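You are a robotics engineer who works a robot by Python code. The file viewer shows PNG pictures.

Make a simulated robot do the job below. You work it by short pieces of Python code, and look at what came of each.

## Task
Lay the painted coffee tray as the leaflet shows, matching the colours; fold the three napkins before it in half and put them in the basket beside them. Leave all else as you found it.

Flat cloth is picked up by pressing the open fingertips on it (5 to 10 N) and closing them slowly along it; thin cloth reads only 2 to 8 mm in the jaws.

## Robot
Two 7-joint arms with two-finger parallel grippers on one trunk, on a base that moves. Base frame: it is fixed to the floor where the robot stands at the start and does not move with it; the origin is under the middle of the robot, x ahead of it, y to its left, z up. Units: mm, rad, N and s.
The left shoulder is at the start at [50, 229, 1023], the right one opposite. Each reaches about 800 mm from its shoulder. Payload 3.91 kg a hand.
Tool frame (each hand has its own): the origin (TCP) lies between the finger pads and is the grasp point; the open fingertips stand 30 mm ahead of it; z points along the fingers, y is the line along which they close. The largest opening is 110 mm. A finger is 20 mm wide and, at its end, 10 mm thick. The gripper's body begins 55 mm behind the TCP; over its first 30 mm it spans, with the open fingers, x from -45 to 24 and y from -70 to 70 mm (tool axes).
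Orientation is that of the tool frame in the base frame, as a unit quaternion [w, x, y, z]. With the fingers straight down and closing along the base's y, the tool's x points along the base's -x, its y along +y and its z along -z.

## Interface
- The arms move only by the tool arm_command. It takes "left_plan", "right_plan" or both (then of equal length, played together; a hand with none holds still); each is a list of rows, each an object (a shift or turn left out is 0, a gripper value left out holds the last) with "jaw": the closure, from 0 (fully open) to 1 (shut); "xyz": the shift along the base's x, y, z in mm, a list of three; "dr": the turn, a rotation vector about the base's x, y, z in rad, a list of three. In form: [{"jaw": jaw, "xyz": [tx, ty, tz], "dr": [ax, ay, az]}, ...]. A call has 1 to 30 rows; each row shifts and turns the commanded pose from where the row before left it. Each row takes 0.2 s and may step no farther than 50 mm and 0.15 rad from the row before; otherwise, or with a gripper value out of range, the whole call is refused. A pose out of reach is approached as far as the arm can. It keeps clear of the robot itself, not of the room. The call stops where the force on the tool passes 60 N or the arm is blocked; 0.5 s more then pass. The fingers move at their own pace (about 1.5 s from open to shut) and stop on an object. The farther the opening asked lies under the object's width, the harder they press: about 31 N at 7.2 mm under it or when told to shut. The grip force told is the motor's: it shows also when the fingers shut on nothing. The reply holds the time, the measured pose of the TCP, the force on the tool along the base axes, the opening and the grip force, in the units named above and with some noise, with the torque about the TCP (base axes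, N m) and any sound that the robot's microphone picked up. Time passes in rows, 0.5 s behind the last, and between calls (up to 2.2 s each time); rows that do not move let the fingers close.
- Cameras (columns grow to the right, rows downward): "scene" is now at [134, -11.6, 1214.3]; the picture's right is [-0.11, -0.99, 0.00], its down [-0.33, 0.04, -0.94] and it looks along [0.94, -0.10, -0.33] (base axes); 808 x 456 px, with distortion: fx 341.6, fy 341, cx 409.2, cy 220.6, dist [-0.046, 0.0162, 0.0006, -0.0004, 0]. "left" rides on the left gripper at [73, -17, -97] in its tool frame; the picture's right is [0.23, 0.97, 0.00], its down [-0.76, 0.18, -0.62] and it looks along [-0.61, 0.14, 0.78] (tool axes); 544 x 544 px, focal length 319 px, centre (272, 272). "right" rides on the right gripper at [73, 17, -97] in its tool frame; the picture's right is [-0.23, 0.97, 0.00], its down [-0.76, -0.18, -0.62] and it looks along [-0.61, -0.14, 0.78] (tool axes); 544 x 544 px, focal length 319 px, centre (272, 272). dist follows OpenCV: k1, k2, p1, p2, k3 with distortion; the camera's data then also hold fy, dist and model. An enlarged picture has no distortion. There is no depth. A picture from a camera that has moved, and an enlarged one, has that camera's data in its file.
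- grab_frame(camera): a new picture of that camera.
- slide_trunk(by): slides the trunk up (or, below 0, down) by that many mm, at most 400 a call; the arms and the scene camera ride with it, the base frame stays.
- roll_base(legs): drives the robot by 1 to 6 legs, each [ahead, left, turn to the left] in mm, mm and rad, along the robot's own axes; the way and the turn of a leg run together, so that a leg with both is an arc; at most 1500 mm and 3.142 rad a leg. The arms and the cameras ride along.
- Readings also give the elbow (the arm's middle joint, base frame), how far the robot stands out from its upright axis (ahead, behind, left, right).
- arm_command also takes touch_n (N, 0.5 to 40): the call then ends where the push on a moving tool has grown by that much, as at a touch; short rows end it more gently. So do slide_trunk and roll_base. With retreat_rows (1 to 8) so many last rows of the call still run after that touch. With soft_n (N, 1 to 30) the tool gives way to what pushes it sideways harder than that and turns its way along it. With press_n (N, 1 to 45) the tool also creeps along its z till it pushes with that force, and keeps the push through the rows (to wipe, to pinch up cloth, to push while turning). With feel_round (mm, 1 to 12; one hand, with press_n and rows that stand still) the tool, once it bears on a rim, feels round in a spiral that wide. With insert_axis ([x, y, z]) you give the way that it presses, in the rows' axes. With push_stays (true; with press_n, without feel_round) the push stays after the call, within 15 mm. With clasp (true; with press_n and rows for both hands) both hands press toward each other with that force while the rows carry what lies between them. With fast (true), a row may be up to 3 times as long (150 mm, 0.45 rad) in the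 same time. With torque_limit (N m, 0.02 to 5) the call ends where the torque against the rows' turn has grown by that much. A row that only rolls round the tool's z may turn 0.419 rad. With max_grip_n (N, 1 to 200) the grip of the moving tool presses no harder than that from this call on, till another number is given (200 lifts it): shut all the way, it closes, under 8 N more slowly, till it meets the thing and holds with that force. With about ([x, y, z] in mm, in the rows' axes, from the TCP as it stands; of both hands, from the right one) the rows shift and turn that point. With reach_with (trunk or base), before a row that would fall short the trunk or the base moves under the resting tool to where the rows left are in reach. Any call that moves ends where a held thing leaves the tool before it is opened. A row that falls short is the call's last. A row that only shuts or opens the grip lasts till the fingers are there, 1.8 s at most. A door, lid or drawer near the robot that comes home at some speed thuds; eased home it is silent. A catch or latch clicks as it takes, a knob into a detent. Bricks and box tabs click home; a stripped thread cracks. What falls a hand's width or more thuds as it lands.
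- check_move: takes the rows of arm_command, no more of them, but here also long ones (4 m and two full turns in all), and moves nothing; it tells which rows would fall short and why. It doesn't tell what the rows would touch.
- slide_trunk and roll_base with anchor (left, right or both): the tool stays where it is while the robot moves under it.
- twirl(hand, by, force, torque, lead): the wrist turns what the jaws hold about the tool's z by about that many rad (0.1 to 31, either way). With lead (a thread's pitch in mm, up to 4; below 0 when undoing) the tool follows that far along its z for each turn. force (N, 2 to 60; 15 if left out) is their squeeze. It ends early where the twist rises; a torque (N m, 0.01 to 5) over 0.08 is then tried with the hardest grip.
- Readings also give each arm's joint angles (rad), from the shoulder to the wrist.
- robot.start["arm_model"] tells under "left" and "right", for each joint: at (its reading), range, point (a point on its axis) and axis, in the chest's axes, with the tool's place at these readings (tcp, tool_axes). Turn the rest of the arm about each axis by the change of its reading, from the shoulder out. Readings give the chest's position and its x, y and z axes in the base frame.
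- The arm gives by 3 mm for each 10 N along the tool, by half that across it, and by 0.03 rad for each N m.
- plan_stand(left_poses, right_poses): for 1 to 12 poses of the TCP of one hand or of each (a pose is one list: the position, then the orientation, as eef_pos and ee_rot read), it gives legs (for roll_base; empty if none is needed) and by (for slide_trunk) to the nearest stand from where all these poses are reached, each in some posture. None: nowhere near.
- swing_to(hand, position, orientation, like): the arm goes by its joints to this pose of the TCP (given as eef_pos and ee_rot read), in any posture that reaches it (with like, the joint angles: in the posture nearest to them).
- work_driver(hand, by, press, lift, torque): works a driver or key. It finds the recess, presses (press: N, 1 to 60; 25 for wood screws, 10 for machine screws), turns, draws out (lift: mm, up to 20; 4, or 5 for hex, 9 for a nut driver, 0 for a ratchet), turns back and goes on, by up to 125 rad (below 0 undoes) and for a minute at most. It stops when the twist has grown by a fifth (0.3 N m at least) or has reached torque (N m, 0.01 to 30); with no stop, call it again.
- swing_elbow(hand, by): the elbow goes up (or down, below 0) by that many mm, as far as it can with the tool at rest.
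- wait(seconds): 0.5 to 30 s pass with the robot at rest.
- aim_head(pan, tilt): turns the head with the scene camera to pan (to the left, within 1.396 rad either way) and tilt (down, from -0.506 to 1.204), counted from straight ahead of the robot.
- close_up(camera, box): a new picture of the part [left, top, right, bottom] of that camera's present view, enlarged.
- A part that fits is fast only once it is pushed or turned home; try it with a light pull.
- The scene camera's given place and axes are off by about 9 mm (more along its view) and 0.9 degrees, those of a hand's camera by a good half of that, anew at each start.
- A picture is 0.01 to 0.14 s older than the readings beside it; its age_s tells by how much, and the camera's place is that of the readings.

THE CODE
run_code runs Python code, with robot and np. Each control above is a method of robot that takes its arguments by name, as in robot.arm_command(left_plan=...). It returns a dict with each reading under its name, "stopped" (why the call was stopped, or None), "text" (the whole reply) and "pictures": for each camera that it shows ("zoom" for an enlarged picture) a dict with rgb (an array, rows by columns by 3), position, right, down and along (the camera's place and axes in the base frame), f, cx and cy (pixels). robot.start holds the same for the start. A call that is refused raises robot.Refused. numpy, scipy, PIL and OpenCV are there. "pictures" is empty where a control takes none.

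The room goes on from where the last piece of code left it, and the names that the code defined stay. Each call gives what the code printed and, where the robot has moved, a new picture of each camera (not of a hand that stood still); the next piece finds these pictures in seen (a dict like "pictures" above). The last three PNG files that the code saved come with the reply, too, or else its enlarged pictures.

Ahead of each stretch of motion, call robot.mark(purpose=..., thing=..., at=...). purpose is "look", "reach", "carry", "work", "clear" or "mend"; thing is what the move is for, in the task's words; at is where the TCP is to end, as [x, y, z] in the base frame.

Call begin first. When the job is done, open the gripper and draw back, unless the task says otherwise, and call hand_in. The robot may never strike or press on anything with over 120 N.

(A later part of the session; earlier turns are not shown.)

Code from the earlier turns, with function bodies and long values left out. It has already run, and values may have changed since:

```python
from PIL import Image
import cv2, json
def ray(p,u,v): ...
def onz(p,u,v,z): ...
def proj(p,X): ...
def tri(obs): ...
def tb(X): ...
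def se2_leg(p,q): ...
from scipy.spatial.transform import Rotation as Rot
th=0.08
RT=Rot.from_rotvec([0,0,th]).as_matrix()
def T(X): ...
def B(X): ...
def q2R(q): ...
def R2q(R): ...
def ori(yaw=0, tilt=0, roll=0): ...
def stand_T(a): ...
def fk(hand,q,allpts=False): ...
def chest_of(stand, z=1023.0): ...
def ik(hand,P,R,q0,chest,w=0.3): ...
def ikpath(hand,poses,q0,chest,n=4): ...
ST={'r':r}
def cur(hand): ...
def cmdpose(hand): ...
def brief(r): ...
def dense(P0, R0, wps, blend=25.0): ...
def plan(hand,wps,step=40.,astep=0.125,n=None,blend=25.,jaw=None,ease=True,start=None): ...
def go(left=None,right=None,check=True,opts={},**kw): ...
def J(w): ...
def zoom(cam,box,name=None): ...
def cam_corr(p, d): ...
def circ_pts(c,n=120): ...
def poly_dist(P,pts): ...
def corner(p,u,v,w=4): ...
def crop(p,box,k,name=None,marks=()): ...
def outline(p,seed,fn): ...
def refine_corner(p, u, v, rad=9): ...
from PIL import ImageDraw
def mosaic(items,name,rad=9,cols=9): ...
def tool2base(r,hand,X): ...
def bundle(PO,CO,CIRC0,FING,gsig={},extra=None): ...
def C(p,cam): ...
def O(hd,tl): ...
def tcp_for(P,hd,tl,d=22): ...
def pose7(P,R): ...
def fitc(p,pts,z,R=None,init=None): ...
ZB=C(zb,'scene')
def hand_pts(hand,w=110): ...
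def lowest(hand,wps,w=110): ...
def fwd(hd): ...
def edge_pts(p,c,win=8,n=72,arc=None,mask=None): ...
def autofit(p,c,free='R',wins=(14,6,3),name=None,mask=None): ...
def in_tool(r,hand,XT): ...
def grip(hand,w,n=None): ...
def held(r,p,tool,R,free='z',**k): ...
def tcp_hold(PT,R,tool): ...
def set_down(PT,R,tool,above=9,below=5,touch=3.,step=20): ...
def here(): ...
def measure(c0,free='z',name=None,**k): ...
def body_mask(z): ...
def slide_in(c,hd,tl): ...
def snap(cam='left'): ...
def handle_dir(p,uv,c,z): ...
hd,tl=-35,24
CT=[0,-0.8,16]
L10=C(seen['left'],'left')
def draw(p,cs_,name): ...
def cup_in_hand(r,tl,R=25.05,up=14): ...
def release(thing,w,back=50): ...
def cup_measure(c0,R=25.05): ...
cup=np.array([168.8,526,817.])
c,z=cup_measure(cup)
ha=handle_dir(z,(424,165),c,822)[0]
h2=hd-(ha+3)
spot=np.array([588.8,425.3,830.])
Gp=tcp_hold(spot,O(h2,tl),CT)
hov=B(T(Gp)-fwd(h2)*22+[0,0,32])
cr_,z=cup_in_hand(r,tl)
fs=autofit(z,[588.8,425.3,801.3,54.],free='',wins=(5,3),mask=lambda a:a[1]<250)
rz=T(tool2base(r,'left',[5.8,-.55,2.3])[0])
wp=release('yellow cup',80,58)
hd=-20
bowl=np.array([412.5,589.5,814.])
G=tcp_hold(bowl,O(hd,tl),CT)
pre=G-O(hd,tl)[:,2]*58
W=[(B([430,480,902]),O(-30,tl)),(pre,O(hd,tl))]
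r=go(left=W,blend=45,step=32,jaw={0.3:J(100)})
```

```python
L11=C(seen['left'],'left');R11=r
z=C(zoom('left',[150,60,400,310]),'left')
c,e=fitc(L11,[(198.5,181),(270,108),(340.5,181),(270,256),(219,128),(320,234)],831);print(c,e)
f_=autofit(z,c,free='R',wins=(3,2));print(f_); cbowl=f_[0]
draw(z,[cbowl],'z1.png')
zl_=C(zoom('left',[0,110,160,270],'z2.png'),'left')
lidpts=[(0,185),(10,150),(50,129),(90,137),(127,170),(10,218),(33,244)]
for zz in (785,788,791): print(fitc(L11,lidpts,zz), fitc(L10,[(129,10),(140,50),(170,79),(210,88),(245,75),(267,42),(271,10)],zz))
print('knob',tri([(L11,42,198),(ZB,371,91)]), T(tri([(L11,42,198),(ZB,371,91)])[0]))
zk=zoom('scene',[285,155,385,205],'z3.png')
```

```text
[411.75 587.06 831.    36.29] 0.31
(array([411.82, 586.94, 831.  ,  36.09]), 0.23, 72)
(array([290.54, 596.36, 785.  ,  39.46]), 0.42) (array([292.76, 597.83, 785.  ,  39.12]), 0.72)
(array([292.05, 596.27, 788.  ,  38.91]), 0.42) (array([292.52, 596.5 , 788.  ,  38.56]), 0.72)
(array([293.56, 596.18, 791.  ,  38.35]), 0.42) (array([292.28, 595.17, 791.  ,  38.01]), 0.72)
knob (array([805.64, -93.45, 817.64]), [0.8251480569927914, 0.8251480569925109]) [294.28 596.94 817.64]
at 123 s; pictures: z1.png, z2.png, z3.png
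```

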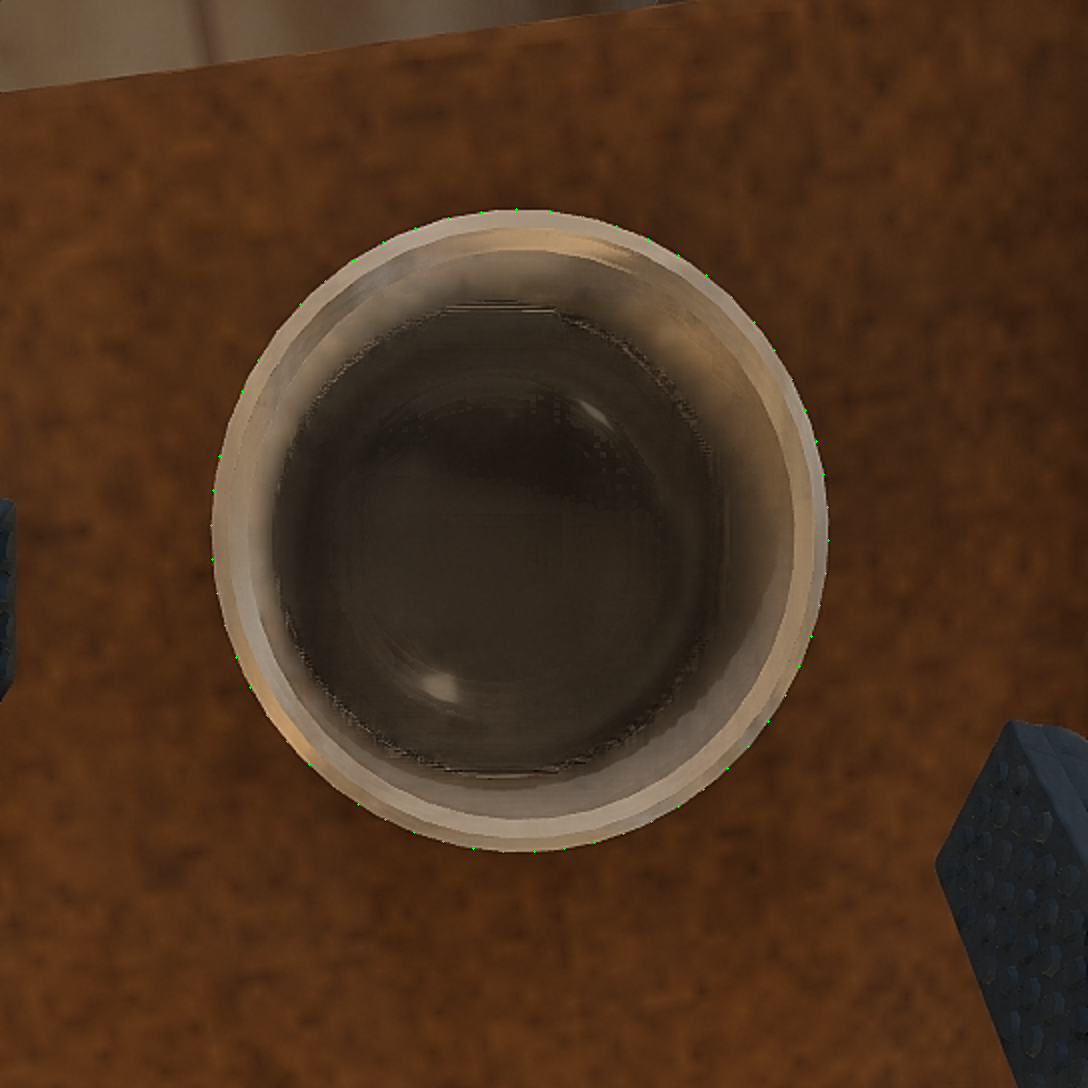

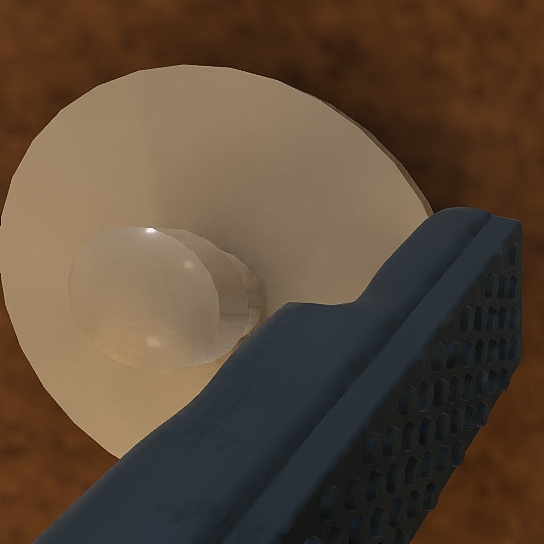

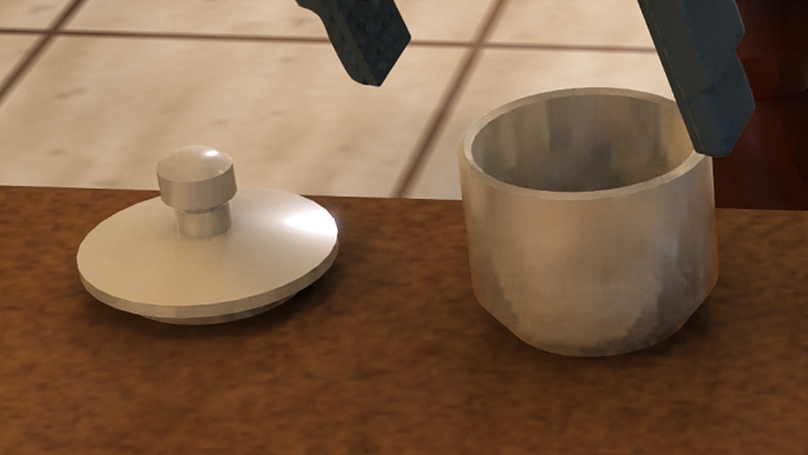

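```python
G=tcp_hold([411.8,587.2,813.],O(hd,tl),CT)
r=go(left=[(G-O(hd,tl)[:,2]*34,O(hd,tl)),(G,O(hd,tl))],step=16,blend=8)
r=grip('left',0,14); assert 66<r['left_grip_width']<78
h2=-33
spot=np.array([737,548,819.5]); Gp=tcp_hold(spot,O(h2,tl),CT); hov=B(T(Gp)-fwd(h2)*20+[0,0,50])
robot.mark(purpose='carry',thing='sugar bowl',at=[float(v) for v in Gp])
W=[(B(T(G)+[0,-10,100]),O(hd,tl)),(B([712,522,927]),O(h2,tl)),(hov,O(h2,tl))]
r=go(left=W,step=32,blend=40)
z=C(zoom('left',[130,30,430,330]),'left')
c0=T(tool2base(r,'left',CT)[0])+[0,0,17]
fb=autofit(z,[*c0,36.4],free='z',wins=(5,3,2));print('bowl',fb,in_tool(r,'left',fb[0][:3]),in_tool(r,'left',c0))
fs=autofit(z,[737,548,784,44.],free='',wins=(8,3),mask=lambda a:a[1]<205);print('spot',fs)
draw(z,[fb[0],fs[0]],'z1.png')
```

```text
left T [410.13 580.88 827.6 ] z [ 0.14  0.38 -0.92] y [ 0.94 -0.34 -0.  ] F [-0.02 -0.2   0.2 ] w 100.0 g 0.0 q [ 1.49  1.64 -1.58  1.11 -1.55  1.08  0.07]
right T [1049.06 -342.83  988.5 ] z [ 0.01  0.   -1.  ] y [-0.59  0.81 -0.  ] F [-0.1   0.01  0.1 ] w 110.0 g 0.0 q [ 2.16  1.41 -1.67  2.05 -1.26  1.95 -2.46]
base [ 564.83 -237.4 ] -0.947 chest z 1024.6 t 124.7 stopped None ["left joints allow a turn about the tool's z of: [2.967, -2.793]"]
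left T [410.23 580.87 827.5 ] z [ 0.14  0.38 -0.92] y [ 0.94 -0.34 -0.  ] F [ 0.17 -0.41  0.2 ] w 72.0 g 11.7 q [ 1.49  1.64 -1.58  1.11 -1.55  1.08  0.07]
right T [1049.16 -342.84  988.5 ] z [ 0.01  0.   -1.  ] y [-0.59  0.81 -0.  ] F [-0.2   0.02  0.2 ] w 110.0 g 0.0 q [ 2.16  1.41 -1.67  2.05 -1.26  1.95 -2.46]
base [ 564.83 -237.4 ] -0.947 chest z 1024.6 t 126.7 stopped None ['left_mean force: [0.0, -0.36, 0.24]', 'right_mean force: [-0.2, -0.03, 0.18]', "left joints allow a turn about the tool's z of: [2.967, -2.793]"]
left T [723.22 525.69 883.6 ] z [ 0.22  0.34 -0.91] y [ 0.84 -0.54 -0.  ] F [ 0.31  0.08 -1.  ] w 71.8 g 12.1 q [ 1.56  1.1  -1.45  1.18 -1.8   1.3   0.46]
right T [1049.17 -342.64  988.5 ] z [ 0.01  0.   -1.  ] y [-0.59  0.81 -0.  ] F [-0.01 -0.1   0.3 ] w 110.0 g 0.0 q [ 2.16  1.42 -1.67  2.05 -1.26  1.95 -2.46]
base [ 564.83 -237.4 ] -0.947 chest z 1025.4 t 130.1 stopped None ["left joints allow a turn about the tool's z of: [3.316, -2.443]"]
bowl (array([726.04, 531.14, 886.71,  36.4 ]), 0.23, 58) [ 6.85 -0.6  -0.35] [ 6.92 -0.85  0.47]
spot (array([735.38, 547.62, 784.  ,  44.  ]), 0.22, 19)
at 130 s; pictures: scene, left, z1.png
```

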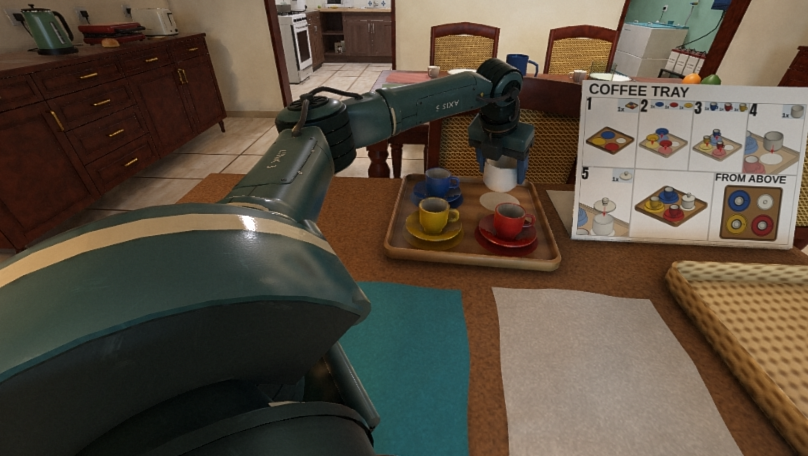

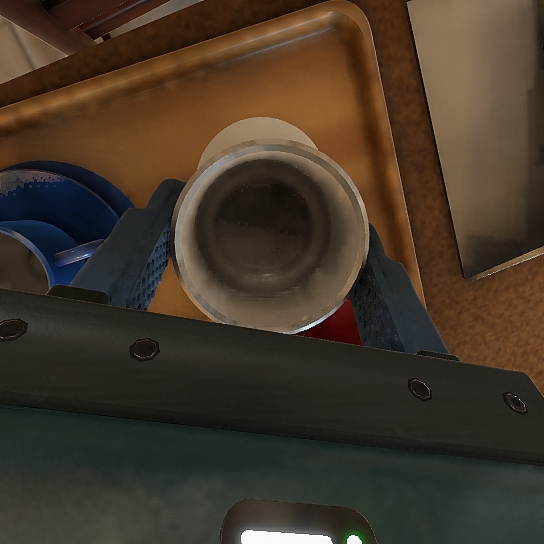

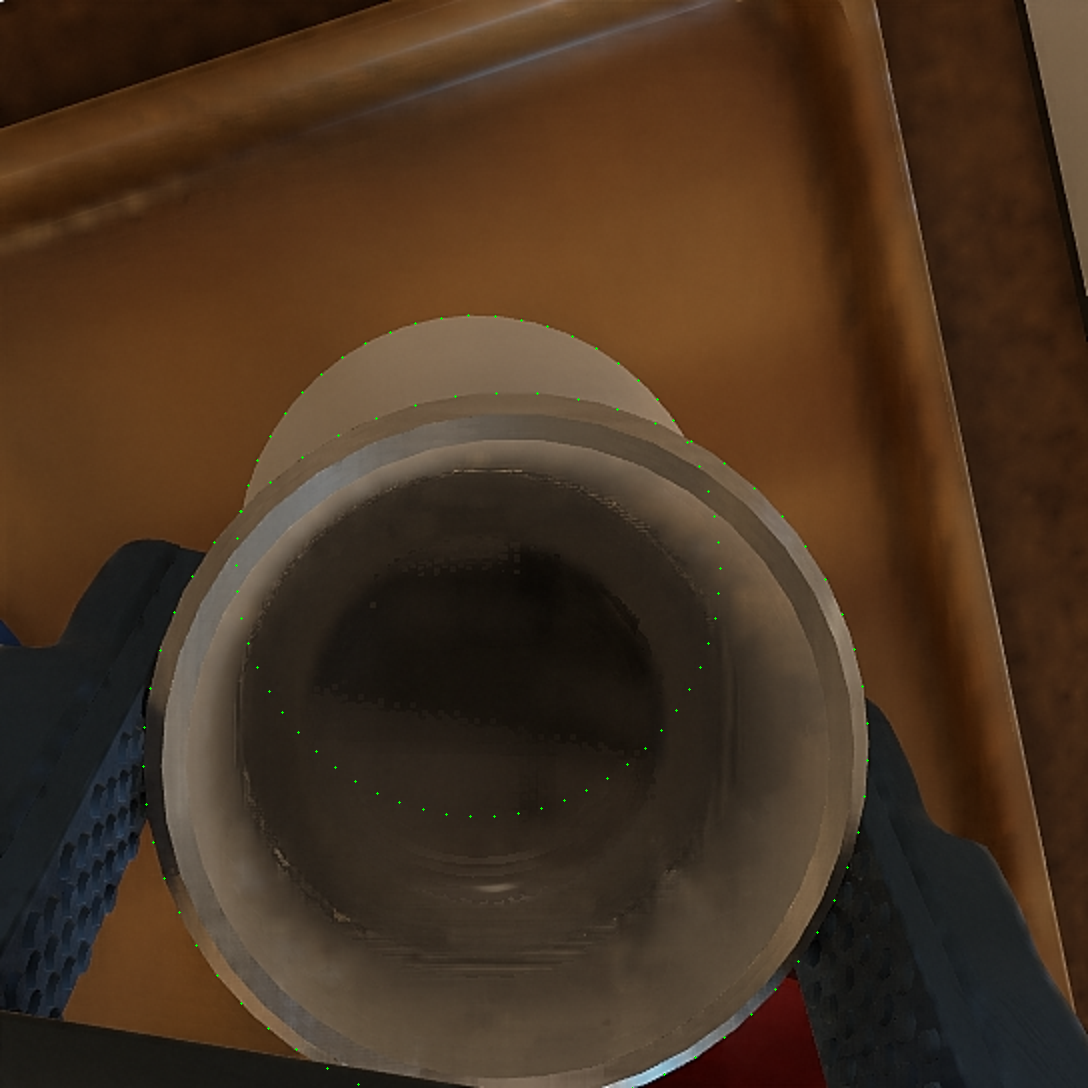

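```python
tb_=in_tool(r,'left',fb[0][:3])
r=set_down([735.6,547.6,837],O(h2,tl),tb_,above=8,below=6)
rz=T(tool2base(r,'left',tb_)[0]);print('rim',rz); bowl_rim=rz
assert r['stopped'] and 833<rz[2]<841
wp=release('sugar bowl',96,66)
go(left=[wp],step=25)
hd,tl=0,21; KT=[0,-0.7,24]
knob=np.array([293,596,811.]); G=tcp_hold(knob,O(hd,tl),KT); pre=G-O(hd,tl)[:,2]*36
robot.mark(purpose='reach',thing='lid of the sugar bowl',at=[float(v) for v in G])
W=[(B([600,520,908]),O(-25,23)),(B([340,560,895]),O(-4,tl)),(pre,O(hd,tl))]
r=go(left=W,blend=45,jaw={0.3:J(46)})
z=C(zoom('left',[150,60,400,310],'z1.png'),'left')
```

```text
left T [732.9  542.57 841.4 ] z [ 0.22  0.35 -0.91] y [ 0.84 -0.54 -0.  ] F [-0.12 -0.19 -1.1 ] w 71.8 g 11.8 q [ 1.48  1.04 -1.46  1.05 -1.8   1.2   0.41]
right T [1049.17 -342.64  988.5 ] z [ 0.01  0.   -1.  ] y [-0.59  0.81 -0.  ] F [ 0.09 -0.11  0.3 ] w 110.0 g 0.0 q [ 2.16  1.42 -1.67  2.05 -1.26  1.95 -2.46]
base [ 564.83 -237.4 ] -0.947 chest z 1025.4 t 131.2 stopped None ["left joints allow a turn about the tool's z of: [3.316, -2.618]"]
left T [732.5 542.6 834.5] z [ 0.22  0.34 -0.91] y [ 0.84 -0.54 -0.  ] F [ 0.1  -0.01  0.1 ] w 71.8 g 11.7 q [ 1.47  1.03 -1.46  1.04 -1.8   1.18  0.41]
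right T [1049.06 -342.83  988.4 ] z [ 0.01  0.   -1.  ] y [-0.59  0.81 -0.  ] F [-0.11 -0.09  0.3 ] w 110.0 g 0.0 q [ 2.16  1.42 -1.67  2.05 -1.26  1.95 -2.46]
base [ 564.83 -237.4 ] -0.947 chest z 1025.3 t 132.8 stopped stopped in row 5 (left hand): the force on the tool changed by as much as was asked; the commanded pose now lies on the row's line, as far along as the tool got ["left joints allow a turn about the tool's z of: [3.316, -2.618]", "stopped in row 5 (left hand): the force on the tool changed by as much as was asked; the commanded pose now lies on the row's line, as far along as the tool got"]
rim [735.32 548.05 837.61]
left T [732.4  542.61 834.4 ] z [ 0.22  0.34 -0.91] y [ 0.84 -0.54 -0.  ] F [-0.02 -0.2   0.1 ] w 95.8 g 0.1 q [ 1.47  1.03 -1.46  1.04 -1.8   1.18  0.41]
right T [1049.06 -342.83  988.5 ] z [ 0.01  0.   -1.  ] y [-0.59  0.81 -0.  ] F [-0.21 -0.08  0.5 ] w 110.0 g 0.1 q [ 2.16  1.42 -1.67  2.05 -1.26  1.95 -2.46]
base [ 564.83 -237.4 ] -0.947 chest z 1025.4 t 133.3 stopped None ['left_mean force: [0.07, -0.09, 0.07]', 'right_mean force: [-0.04, -0.09, 0.37]', "left joints allow a turn about the tool's z of: [3.316, -2.618]"]
left T [718.2  520.57 894.7 ] z [ 0.22  0.34 -0.91] y [ 0.84 -0.54 -0.  ] F [0.02 0.2  0.  ] w 95.8 g 0.0 q [ 1.57  1.12 -1.42  1.21 -1.81  1.33  0.47]
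right T [1049.17 -342.74  988.5 ] z [ 0.01  0.   -1.  ] y [-0.59  0.81 -0.  ] F [-0.01 -0.1   0.4 ] w 110.0 g 0.0 q [ 2.16  1.42 -1.67  2.05 -1.26  1.95 -2.46]
base [ 564.83 -237.4 ] -0.947 chest z 1025.4 t 134.8 stopped None ["left joints allow a turn about the tool's z of: [3.491, -2.443]"]
left T [293.92 574.15 866.6 ] z [ 0.01  0.35 -0.94] y [ 1.   -0.01  0.  ] F [-0.01 -0.1  -0.1 ] w 47.8 g 0.1 q [ 1.56  1.74 -1.49  0.97 -1.67  1.27  0.18]
right T [1049.07 -342.73  988.5 ] z [ 0.01  0.   -1.  ] y [-0.59  0.81 -0.  ] F [-0.1   0.01  0.2 ] w 110.0 g 0.1 q [ 2.16  1.42 -1.67  2.05 -1.26  1.95 -2.46]
base [ 564.83 -237.4 ] -0.947 chest z 1025.4 t 137.8 stopped None ["left joints allow a turn about the tool's z of: [3.142, -2.793]"]
at 138 s; pictures: scene, left, z1.png
```

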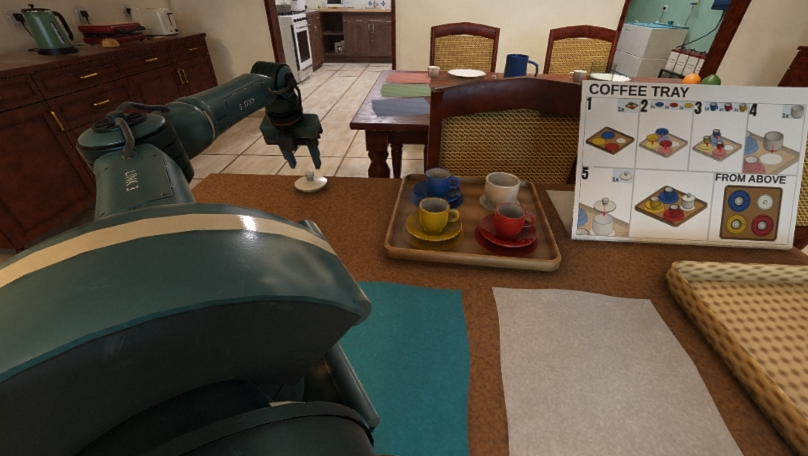

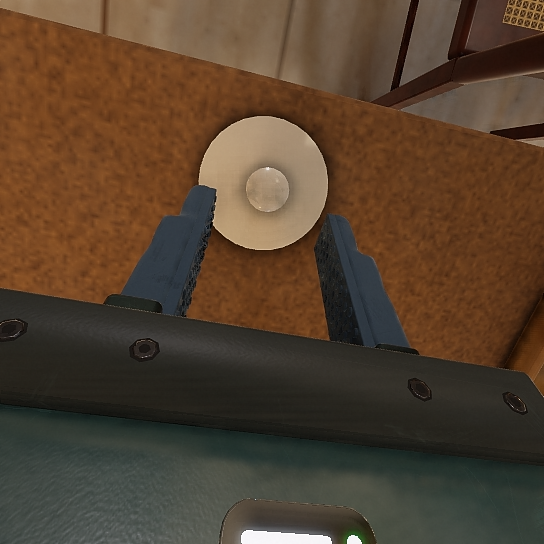

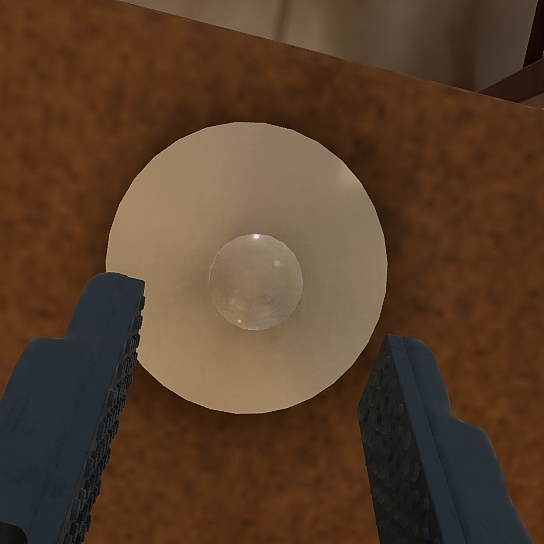

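```python
fl=autofit(z,[293,596,789,38.5],free='R',wins=(8,4,2));print('lid',fl)
kn=[(208,282),(255,234),(303,282),(256,330)]
for zz in (812,815,818): print(fitc(z,kn,zz))
ZK=C(zk,'scene')
def height_on(p,uv,XT):
    o,d=ray(p,*uv); o=T(o); d=d@RT; t=((np.array(XT[:2])-o[:2])@d[:2])/(d[:2]@d[:2]); return (o+d*t)
for n,uv in dict(top=(196,156),head_top_edge=(196,164),head_bot=(199,190),stem_base=(204,226),rim=(208,248)).items(): print(n,height_on(ZK,uv,fl[0]))
print('bowl rim',height_on(ZK,(586,140),[411.8,587.2]))
```

```text
lid (array([292.24, 596.39, 789.  ,  37.97]), 0.24, 67)
(array([292.56, 596.53, 812.  ,  11.23]), 0.51)
(array([292.32, 596.69, 815.  ,  11.04]), 0.51)
(array([292.08, 596.86, 818.  ,  10.84]), 0.51)
top [295.05 597.51 817.57]
head_top_edge [294.68 597.36 815.03]
head_bot [294.24 597.19 806.58]
stem_base [293.86 597.04 794.67]
rim [293.87 597.04 787.26]
bowl rim [413.96 587.7  831.93]
at 138 s; pictures: none, as the robot has not moved
```

```python
G=tcp_hold([292.4,596.5,810.3],O(hd,tl),KT)
r=go(left=[(G-O(hd,tl)[:,2]*18,O(hd,tl)),(G,O(hd,tl))],step=12,blend=6)
r=grip('left',0,14); assert 16<r['left_grip_width']<26
h2=-28
Gp=tcp_hold([bowl_rim[0],bowl_rim[1],863],O(h2,tl),KT); hov=B(T(Gp)-fwd(h2)*30+[0,0,30])
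robot.mark(purpose='carry',thing='lid of the sugar bowl',at=[float(v) for v in Gp])
W=[(B(T(G)+[20,-25,80]),O(hd,tl)),(B([520,540,922]),O(-16,tl)),(hov,O(h2,tl))]
r=go(left=W,step=32,blend=40)
z=C(zoom('left',[130,30,430,330]),'left')
c0=T(tool2base(r,'left',KT)[0])+[0,0,-21.3]
fl=autofit(z,[*c0,38.0],free='z',wins=(6,3,2),mask=lambda a:a[1]<270 or (a[1]>380 and 190<a[0]<290));print('lid',fl,in_tool(r,'left',fl[0][:3]),in_tool(r,'left',c0))
fs=autofit(z,[*bowl_rim,36.4],free='',wins=(6,3),mask=lambda a:a[1]<200);print('bowl',fs)
draw(z,[fl[0],fs[0]],'z1.png')
```

```text
left T [293.73 588.01 832.3 ] z [ 0.    0.35 -0.94] y [1. 0. 0.] F [-0.13 -0.39 -0.2 ] w 44.8 g 0.1 q [ 1.51  1.68 -1.59  0.86 -1.56  1.16  0.14]
right T [1049.07 -342.73  988.5 ] z [ 0.01  0.   -1.  ] y [-0.59  0.81 -0.  ] F [0.  0.  0.3] w 110.0 g 0.1 q [ 2.16  1.42 -1.67  2.05 -1.26  1.95 -2.46]
base [ 564.83 -237.4 ] -0.947 chest z 1025.4 t 139.0 stopped None ["left joints allow a turn about the tool's z of: [3.142, -2.793]"]
left T [293.52 587.92 832.4 ] z [ 0.    0.35 -0.93] y [1. 0. 0.] F [-0.32 -0.28 -0.1 ] w 21.2 g 11.9 q [ 1.51  1.68 -1.59  0.86 -1.56  1.16  0.14]
right T [1049.06 -342.83  988.5 ] z [ 0.01  0.   -1.  ] y [-0.59  0.81 -0.  ] F [-0.01 -0.1   0.3 ] w 110.0 g 0.1 q [ 2.16  1.42 -1.67  2.05 -1.26  1.95 -2.46]
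base [ 564.83 -237.4 ] -0.947 chest z 1025.4 t 140.8 stopped None ['left_mean force: [-0.18, -0.37, -0.16]', 'right_mean force: [-0.01, 0.01, 0.31]', "left joints allow a turn about the tool's z of: [3.142, -2.793]"]
left T [718.3  513.04 915.  ] z [ 0.17  0.31 -0.94] y [ 0.88 -0.47  0.  ] F [-0.12 -0.29 -1.1 ] w 21.2 g 11.8 q [ 1.58  1.08 -1.36  1.18 -1.83  1.47  0.54]
right T [1049.07 -342.73  988.6 ] z [ 0.01  0.   -1.  ] y [-0.59  0.81 -0.  ] F [0.  0.  0.3] w 110.0 g 0.1 q [ 2.15  1.42 -1.66  2.05 -1.26  1.95 -2.46]
base [ 564.83 -237.4 ] -0.947 chest z 1025.9 t 144.7 stopped None ["left joints allow a turn about the tool's z of: [3.491, -2.443]"]
lid (array([721.81, 521.18, 871.93,  38.  ]), 0.18, 32) [-6.91 -0.75 43.42] [-7.51 -0.73 43.93]
bowl (array([735.05, 548.19, 837.61,  36.4 ]), 0.19, 29)
at 145 s; pictures: scene, left, z1.png
```

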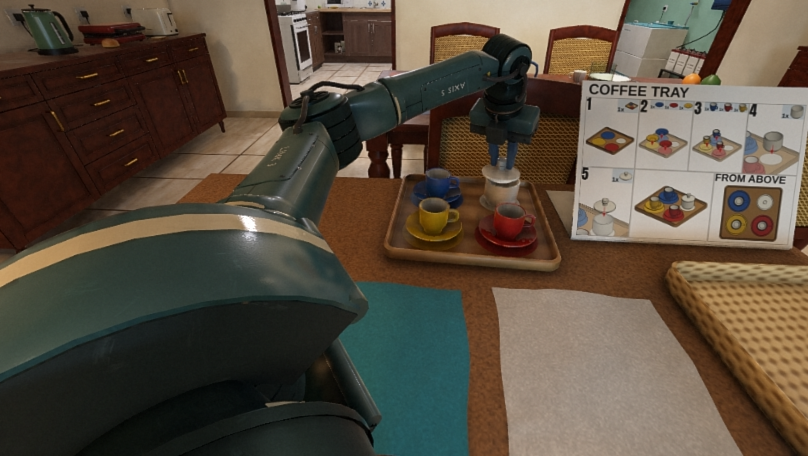

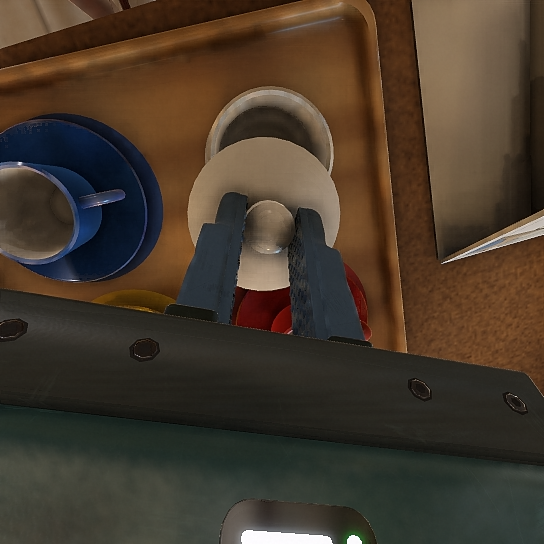

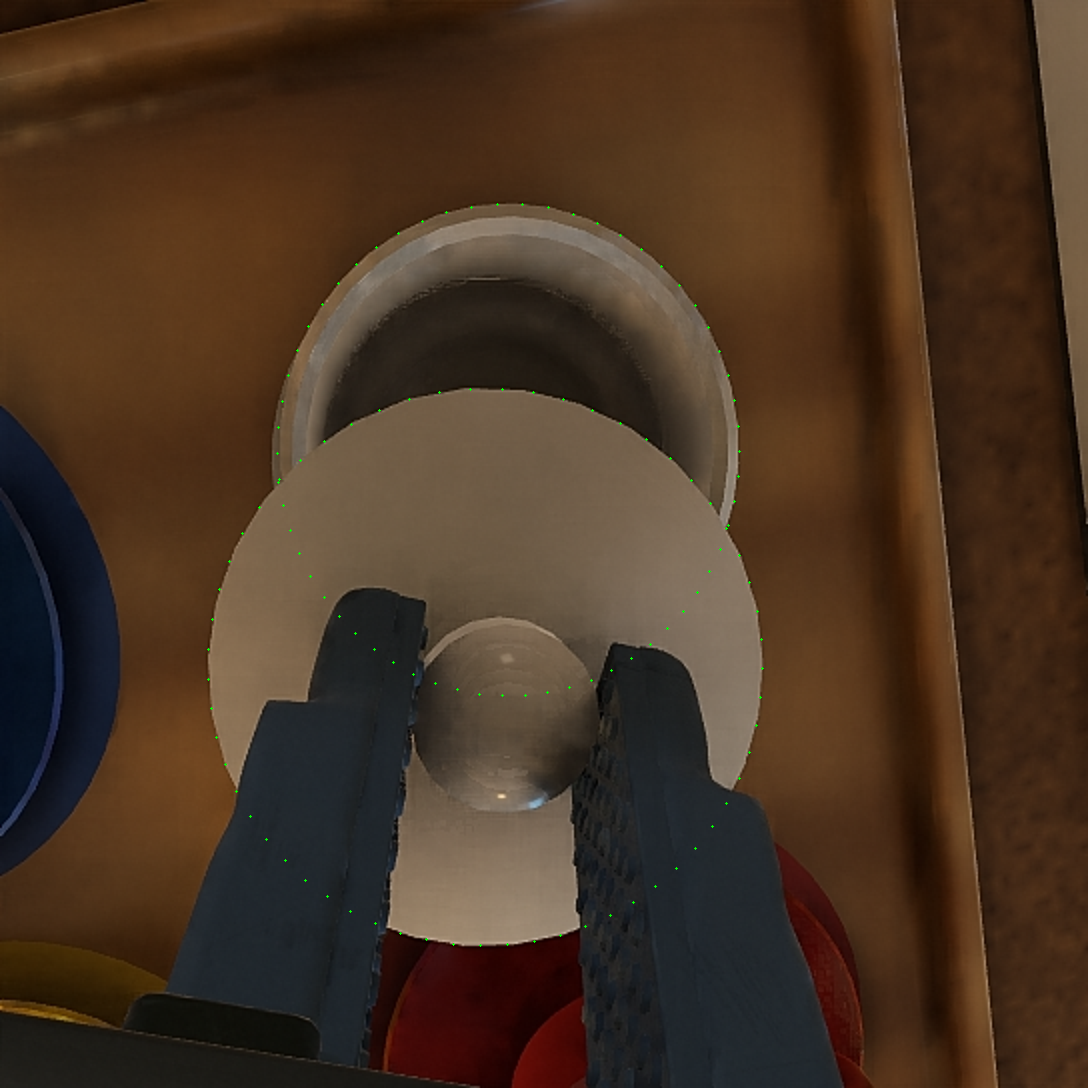

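```python
tl_=in_tool(r,'left',fl[0][:3])
r=set_down([735.0,548.1,842],O(h2,tl),tl_,above=16,below=6,step=14)
rz=T(tool2base(r,'left',tl_)[0]);print('lid rim',rz)
zk2=zoom('scene',[455,150,555,215],'z1.png')
```

```text
left T [731.32 540.29 900.9 ] z [ 0.17  0.31 -0.94] y [ 0.88 -0.47  0.  ] F [-0.08  0.21 -0.7 ] w 21.2 g 11.8 q [ 1.57  0.98 -1.36  0.97 -1.84  1.41  0.44]
right T [1049.07 -342.73  988.5 ] z [ 0.01  0.   -1.  ] y [-0.59  0.81 -0.  ] F [-0.01 -0.1   0.2 ] w 110.0 g 0.1 q [ 2.15  1.42 -1.66  2.05 -1.26  1.95 -2.46]
base [ 564.83 -237.4 ] -0.947 chest z 1025.9 t 145.9 stopped None ["left joints allow a turn about the tool's z of: [3.316, -2.618]"]
left T [731.96 539.53 886.2 ] z [ 0.17  0.31 -0.94] y [ 0.88 -0.47  0.  ] F [-0.21 -0.08  0.3 ] w 21.2 g 12.5 q [ 1.54  0.99 -1.36  0.99 -1.84  1.38  0.45]
right T [1049.06 -342.83  988.4 ] z [ 0.01  0.   -1.  ] y [-0.59  0.81 -0.  ] F [0.  0.  0.3] w 110.0 g 0.1 q [ 2.15  1.42 -1.66  2.05 -1.26  1.95 -2.46]
base [ 564.83 -237.4 ] -0.947 chest z 1025.8 t 148.0 stopped stopped in row 8 (left hand): the force on the tool changed by as much as was asked; the commanded pose now lies on the row's line, as far along as the tool got ["left joints allow a turn about the tool's z of: [3.316, -2.618]", "stopped in row 8 (left hand): the force on the tool changed by as much as was asked; the commanded pose now lies on the row's line, as far along as the tool got"]
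lid rim [735.48 547.68 843.13]
at 148 s; pictures: scene, left, z1.png
```

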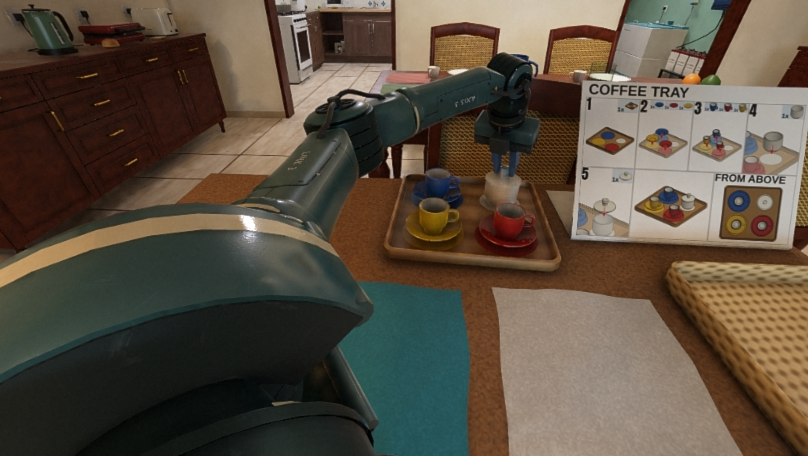

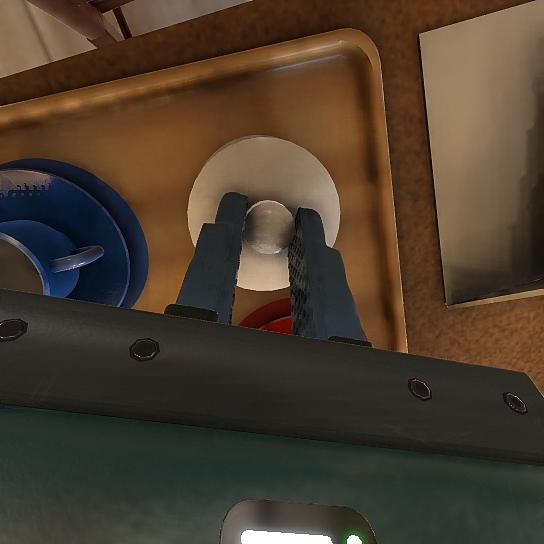

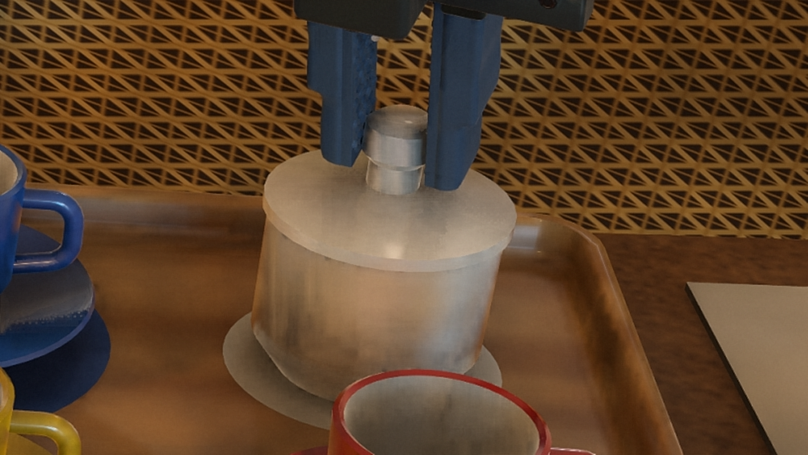

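```python
wp=release('lid of the sugar bowl',46,45)
r=go(left=[wp],step=22)
zt1=zoom('scene',[375,150,575,280],'z1.png')
Lt=snap()
robot.mark(purpose='look',thing='basket',at=[float(v) for v in wp[0]])
r=robot.aim_head(pan=0.0,tilt=0.68); brief(r)
```

```text
left T [731.86 539.54 886.1 ] z [ 0.17  0.31 -0.94] y [ 0.88 -0.47  0.  ] F [-0.3   0.02  0.2 ] w 46.2 g 0.0 q [ 1.54  0.99 -1.36  0.99 -1.84  1.38  0.45]
right T [1049.07 -342.73  988.5 ] z [ 0.01  0.   -1.  ] y [-0.59  0.81 -0.  ] F [ 0.1  -0.01  0.3 ] w 110.0 g 0.0 q [ 2.15  1.42 -1.66  2.05 -1.26  1.95 -2.46]
base [ 564.83 -237.4 ] -0.947 chest z 1025.9 t 148.8 stopped None ['left_mean force: [-0.24, -0.09, 0.24]', 'right_mean force: [0.08, -0.02, 0.3]', "left joints allow a turn about the tool's z of: [3.316, -2.618]"]
left T [723.84 525.84 928.7 ] z [ 0.17  0.31 -0.94] y [ 0.88 -0.47  0.  ] F [ 0.1  -0.01  0.1 ] w 46.2 g 0.0 q [ 1.61  1.03 -1.35  1.07 -1.85  1.49  0.48]
right T [1049.17 -342.74  988.5 ] z [ 0.01  0.   -1.  ] y [-0.59  0.81 -0.  ] F [ 0.1  -0.01  0.3 ] w 110.0 g 0.0 q [ 2.15  1.42 -1.66  2.05 -1.26  1.95 -2.46]
base [ 564.83 -237.4 ] -0.947 chest z 1025.9 t 150.0 stopped None ["left joints allow a turn about the tool's z of: [3.491, -2.443]"]
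left T [724.14 525.81 928.5 ] z [ 0.17  0.31 -0.94] y [ 0.88 -0.47  0.  ] F [ 0.09 -0.11  0.  ] w 46.2 g 0.0 q [ 1.61  1.02 -1.35  1.07 -1.84  1.49  0.48]
right T [1049.06 -342.83  988.5 ] z [ 0.01  0.   -1.  ] y [-0.59  0.81 -0.  ] F [0.21 0.08 0.3 ] w 110.0 g 0.1 q [ 2.15  1.42 -1.66  2.05 -1.26  1.95 -2.46]
base [ 564.83 -237.4 ] -0.947 chest z 1025.9 t 151.7 stopped None []
at 152 s; pictures: scene, left, z1.png
```

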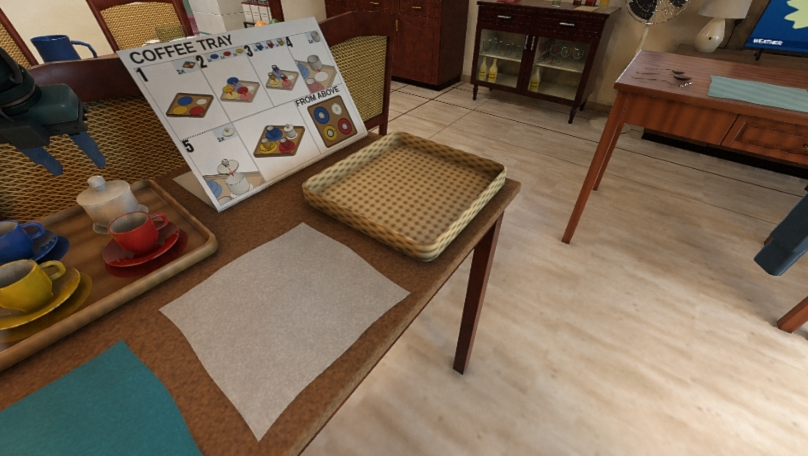

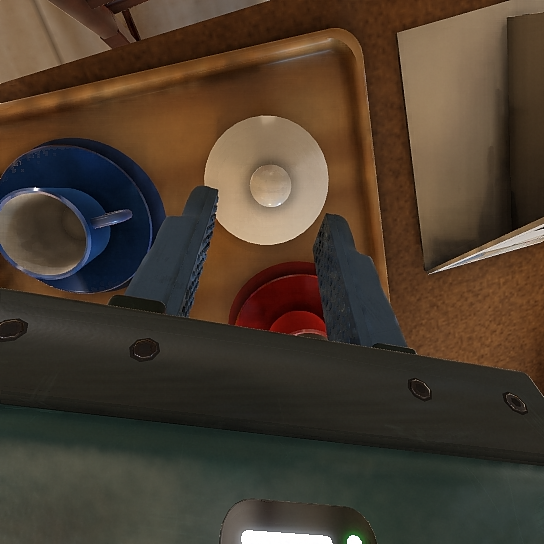

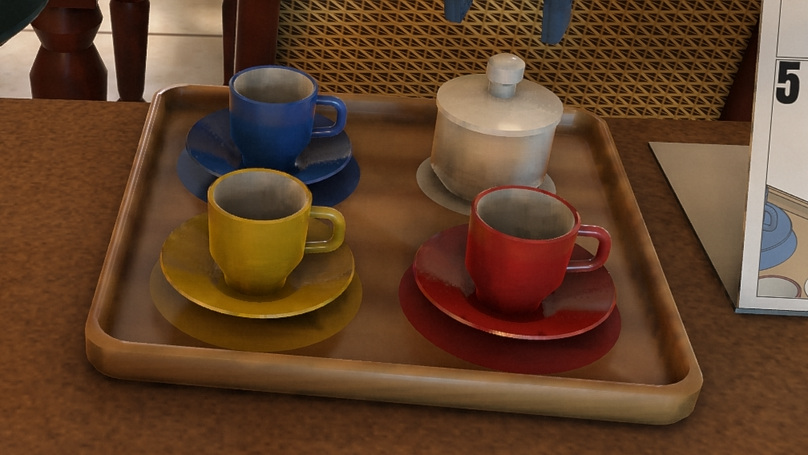

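```python
S12=C(seen['scene'],'scene')
zba=zoom('scene',[285,120,535,275],'z1.png');ZBA=C(zba,'scene')
zn=zoom('scene',[150,210,420,445],'z2.png');ZN=C(zn,'scene')
def topview(p,ur,vr,z,k=2,name=None):
    us=np.arange(ur[0],ur[1],1/k);vs=np.arange(vr[1],vr[0],-1/k);UU,VV=np.meshgrid(us,vs)
    X=B(np.stack([UU.ravel(),VV.ravel(),np.full(UU.size,z)],1))-np.array(p['position'])
    zc_=X@np.array(p['along']); x=X@np.array(p['right'])/zc_; y=X@np.array(p['down'])/zc_
    if p.get('dist') is not None:
        k1,k2,p1,p2,k3=p['dist'];r2=x*x+y*y;f_=1+k1*r2+k2*r2*r2
        x,y=x*f_+2*p1*x*y+p2*(r2+2*x*x),y*f_+p1*(r2+2*y*y)+2*p2*x*y
    mx=(x*p['f']+p['cx']-.5).reshape(UU.shape).astype(np.float32);my=(y*p.get('fy',p['f'])+p['cy']-.5).reshape(UU.shape).astype(np.float32)
    mx[(zc_<=0).reshape(UU.shape)]=-10
    im=cv2.remap(p['rgb'],mx,my,cv2.INTER_CUBIC)
    if name:
        I=Image.fromarray(im);d=ImageDraw.Draw(I)
        for u in range(int(np.ceil(ur[0]/50))*50,int(ur[1]),50):
            d.text(((u-ur[0])*k+2,2),str(u),fill=(0,255,0))
            for v in range(int(np.ceil(vr[0]/50))*50,int(vr[1]),50):
                x_,y_=(u-ur[0])*k,(vr[1]-v)*k; d.line([x_-3,y_,x_+3,y_],fill=(0,255,0));d.line([x_,y_-3,x_,y_+3],fill=(0,255,0))
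        for v in range(int(np.ceil(vr[0]/50))*50,int(vr[1]),50): d.text((2,(vr[1]-v)*k+2),str(v),fill=(0,255,0))
        I.save(name)
    return im
_=topview(S12,(640,1420),(-30,420),779,k=1.5,name='z3.png')
```

```text
at 152 s; pictures: z1.png, z2.png, z3.png
```

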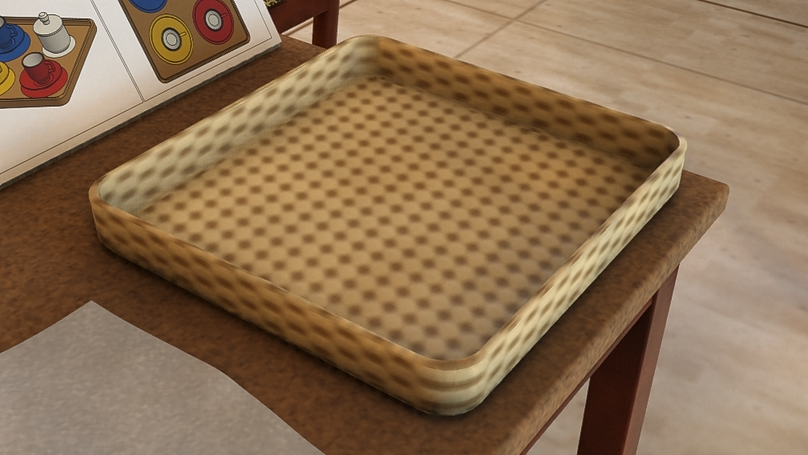

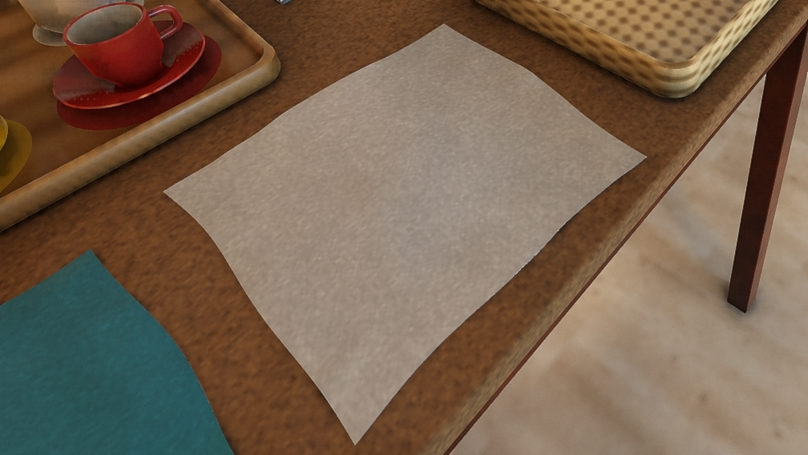

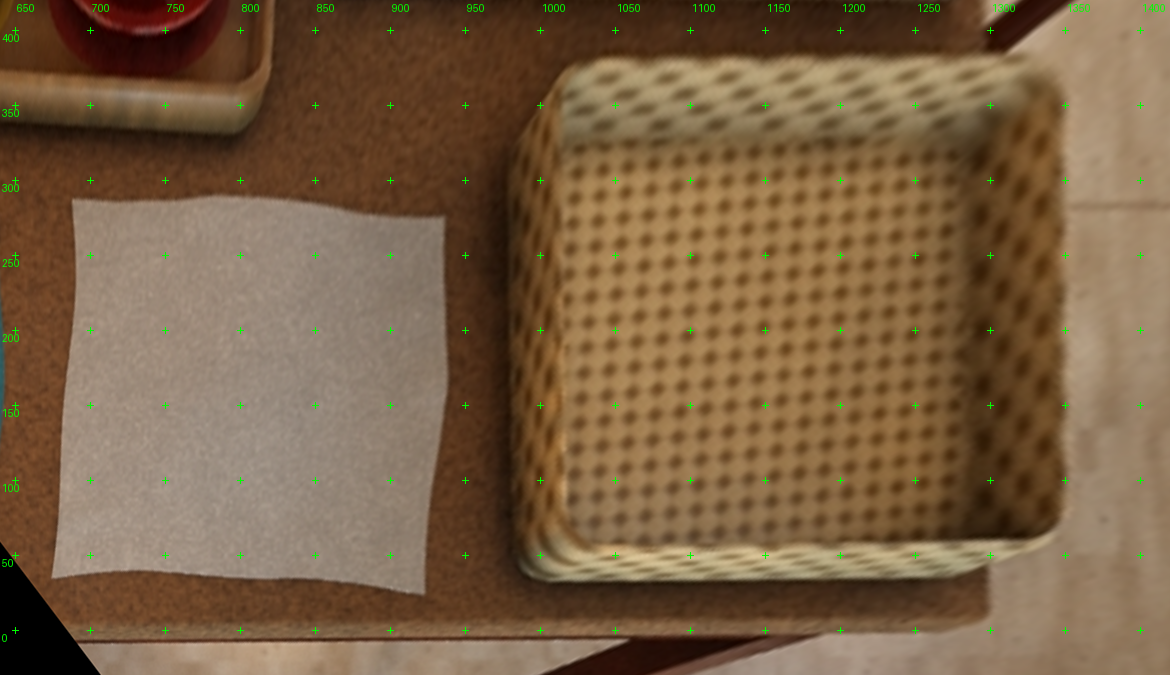

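```python
def ON(hand,yaw=0,tilt=0,lean=9):
    sg=-1 if hand=='left' else 1
    R0=np.array([[0,-1,0],[-1,0,0],[0,0,-1.]]).T
    return RT@Rot.from_euler('ZXY',[yaw,tilt,sg*lean],degrees=True).as_matrix()@R0@Rot.from_rotvec([0,0,sg*np.pi/2]).as_matrix()
def tip2tcp(PT,R): return B(PT)-R[:,2]*30
def bar(mid,yaw,tilt,half,lean=9):
    # poses of both hands whose fingertips lie half either side of mid
    e=np.array([np.cos(np.radians(yaw)),np.sin(np.radians(yaw)),0]); mid=np.array(mid,float)
    RL,RR=ON('left',yaw,tilt,lean),ON('right',yaw,tilt,lean)
    return (tip2tcp(mid-e*half,RL),RL),(tip2tcp(mid+e*half,RR),RR)
seq=[([811,156,830],-3,0),([811,156,780],-3,0),([811,156,930],-3,5),([1134,330,925],0,18),([1134,190,795],0,25),([1134,190,925],0,10),([1134,75,795],0,25)]
for st in ((960,-290,0),):
    ch=chest_of(st)
    for hand,i in (('left',0),('right',1)):
        q0=[1.6,1.0,-1.5,2.0,-1.7,1.5,0.0]
        for s_,o in zip(seq,ikpath(hand,[bar(*a,107)[i] for a in seq],q0,ch,n=2)): print(hand,s_,o[0],round(o[1],1),o[2])
def to_now(pose,stand):
    x,y,hd_=ST['r']['robot x, y, heading']; Rn=Rot.from_rotvec([0,0,hd_]).as_matrix(); pn=np.array([x,y,0])
    Rf=Rot.from_rotvec([0,0,np.pi/2+th+stand[2]]).as_matrix(); pf=B([stand[0],stand[1],0])
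    M=Rn@Rf.T
    return pn+M@(pose[0]-pf), M@pose[1]
stand=(960,-290,0)
Lp,Rp=[to_now(p_,stand) for p_ in bar([811,156,875],-3,0,112)]
print(T(Lp[0]),T(Rp[0]))
Lw=[(B([745,430,930]),Rot.from_matrix(np.stack([cur('left')[1],cur('left')[1],Lp[1]])).mean().as_matrix()),Lp];Rw=[Rp]
print(lowest('left',Lw,46));print(lowest('right',Rw))
go(left=Lw,right=Rw,check='only',blend=50)
```

```text
left ([811, 156, 830], -3, 0) [ 1.55  1.03 -1.46  1.81 -1.44  1.55 -0.84] 0.0 [ 474.98  -64.03 1020.94]
left ([811, 156, 780], -3, 0) [ 1.46  1.03 -1.51  1.81 -1.52  1.45 -0.86] 0.0 [ 474.79  -65.27 1004.68]
left ([811, 156, 930], -3, 5) [ 1.72  1.03 -1.37  1.81 -1.36  1.7  -0.81] 0.0 [ 475.41  -66.06 1053.5 ]
left ([1134, 330, 925], 0, 18) [ 1.75 -0.08 -1.49  0.8  -1.63  1.42 -0.7 ] 0.0 [ 774.82   62.4  1079.09]
left ([1134, 190, 795], 0, 25) [ 1.57  0.18 -1.66  1.72 -2.03  1.32  0.01] 0.0 [ 694.72   68.52 1019.71]
left ([1134, 190, 925], 0, 10) [ 1.73  0.12 -1.4   1.44 -1.57  1.58 -0.26] 0.0 [ 711.95   65.73 1074.77]
left ([1134, 75, 795], 0, 25) [ 1.54  0.15 -1.65  2.07 -2.1   1.52  0.35] 0.0 [ 705.28   69.4  1011.83]
right ([811, 156, 830], -3, 0) [ 1.56  0.23 -1.48  1.59 -1.55  1.5  -0.16] 0.0 [1240.39   66.35 1021.99]
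right ([811, 156, 780], -3, 0) [ 1.48  0.23 -1.54  1.59 -1.63  1.42 -0.16] 0.0 [1241.14   65.1   996.78]
right ([811, 156, 930], -3, 5) [ 1.74  0.22 -1.38  1.59 -1.47  1.62 -0.13] 0.0 [1236.08   62.15 1077.56]
right ([1134, 330, 925], 0, 18) [ 1.67  0.76 -1.37  1.23 -1.59  1.5  -1.12] 0.0 [1388.67   -3.68 1050.77]
right ([1134, 190, 795], 0, 25) [ 1.4   1.25 -1.48  2.05 -1.87  1.12 -0.75] 0.0 [1476.86 -124.72 1004.69]
right ([1134, 190, 925], 0, 10) [ 1.68  1.06 -1.34  1.77 -1.45  1.64 -0.86] 0.0 [1450.47  -73.92 1046.19]
right ([1134, 75, 795], 0, 25) [ 1.41  1.56 -1.55  2.46 -1.94  1.1  -0.62] 0.0 [1498.71 -216.33 1019.61]
[776.59 242.25 904.63] [902.86  45.97 904.63]
[[696.0, 542.0, 897.0], [756.0, 494.0, 897.0], [757.0, 477.0, 897.0], [759.0, 461.0, 897.0], [760.0, 444.0, 897.0], [761.0, 427.0, 897.0], [762.0, 406.0, 896.0], [761.0, 384.0, 894.0], [757.0, 354.0, 890.0], [753.0, 320.0, 886.0], [749.0, 290.0, 882.0], [747.0, 261.0, 878.0], [746.0, 235.0, 874.0], [793.0, 259.0, 873.0]]
[[1003.0, -296.0, 958.0], [1047.0, -322.0, 940.0], [995.0, -248.0, 921.0], [942.0, -166.0, 904.0], [892.0, -77.0, 887.0], [859.0, 12.0, 873.0]]
19 every row is in reach
at 152 s; pictures: scene
```

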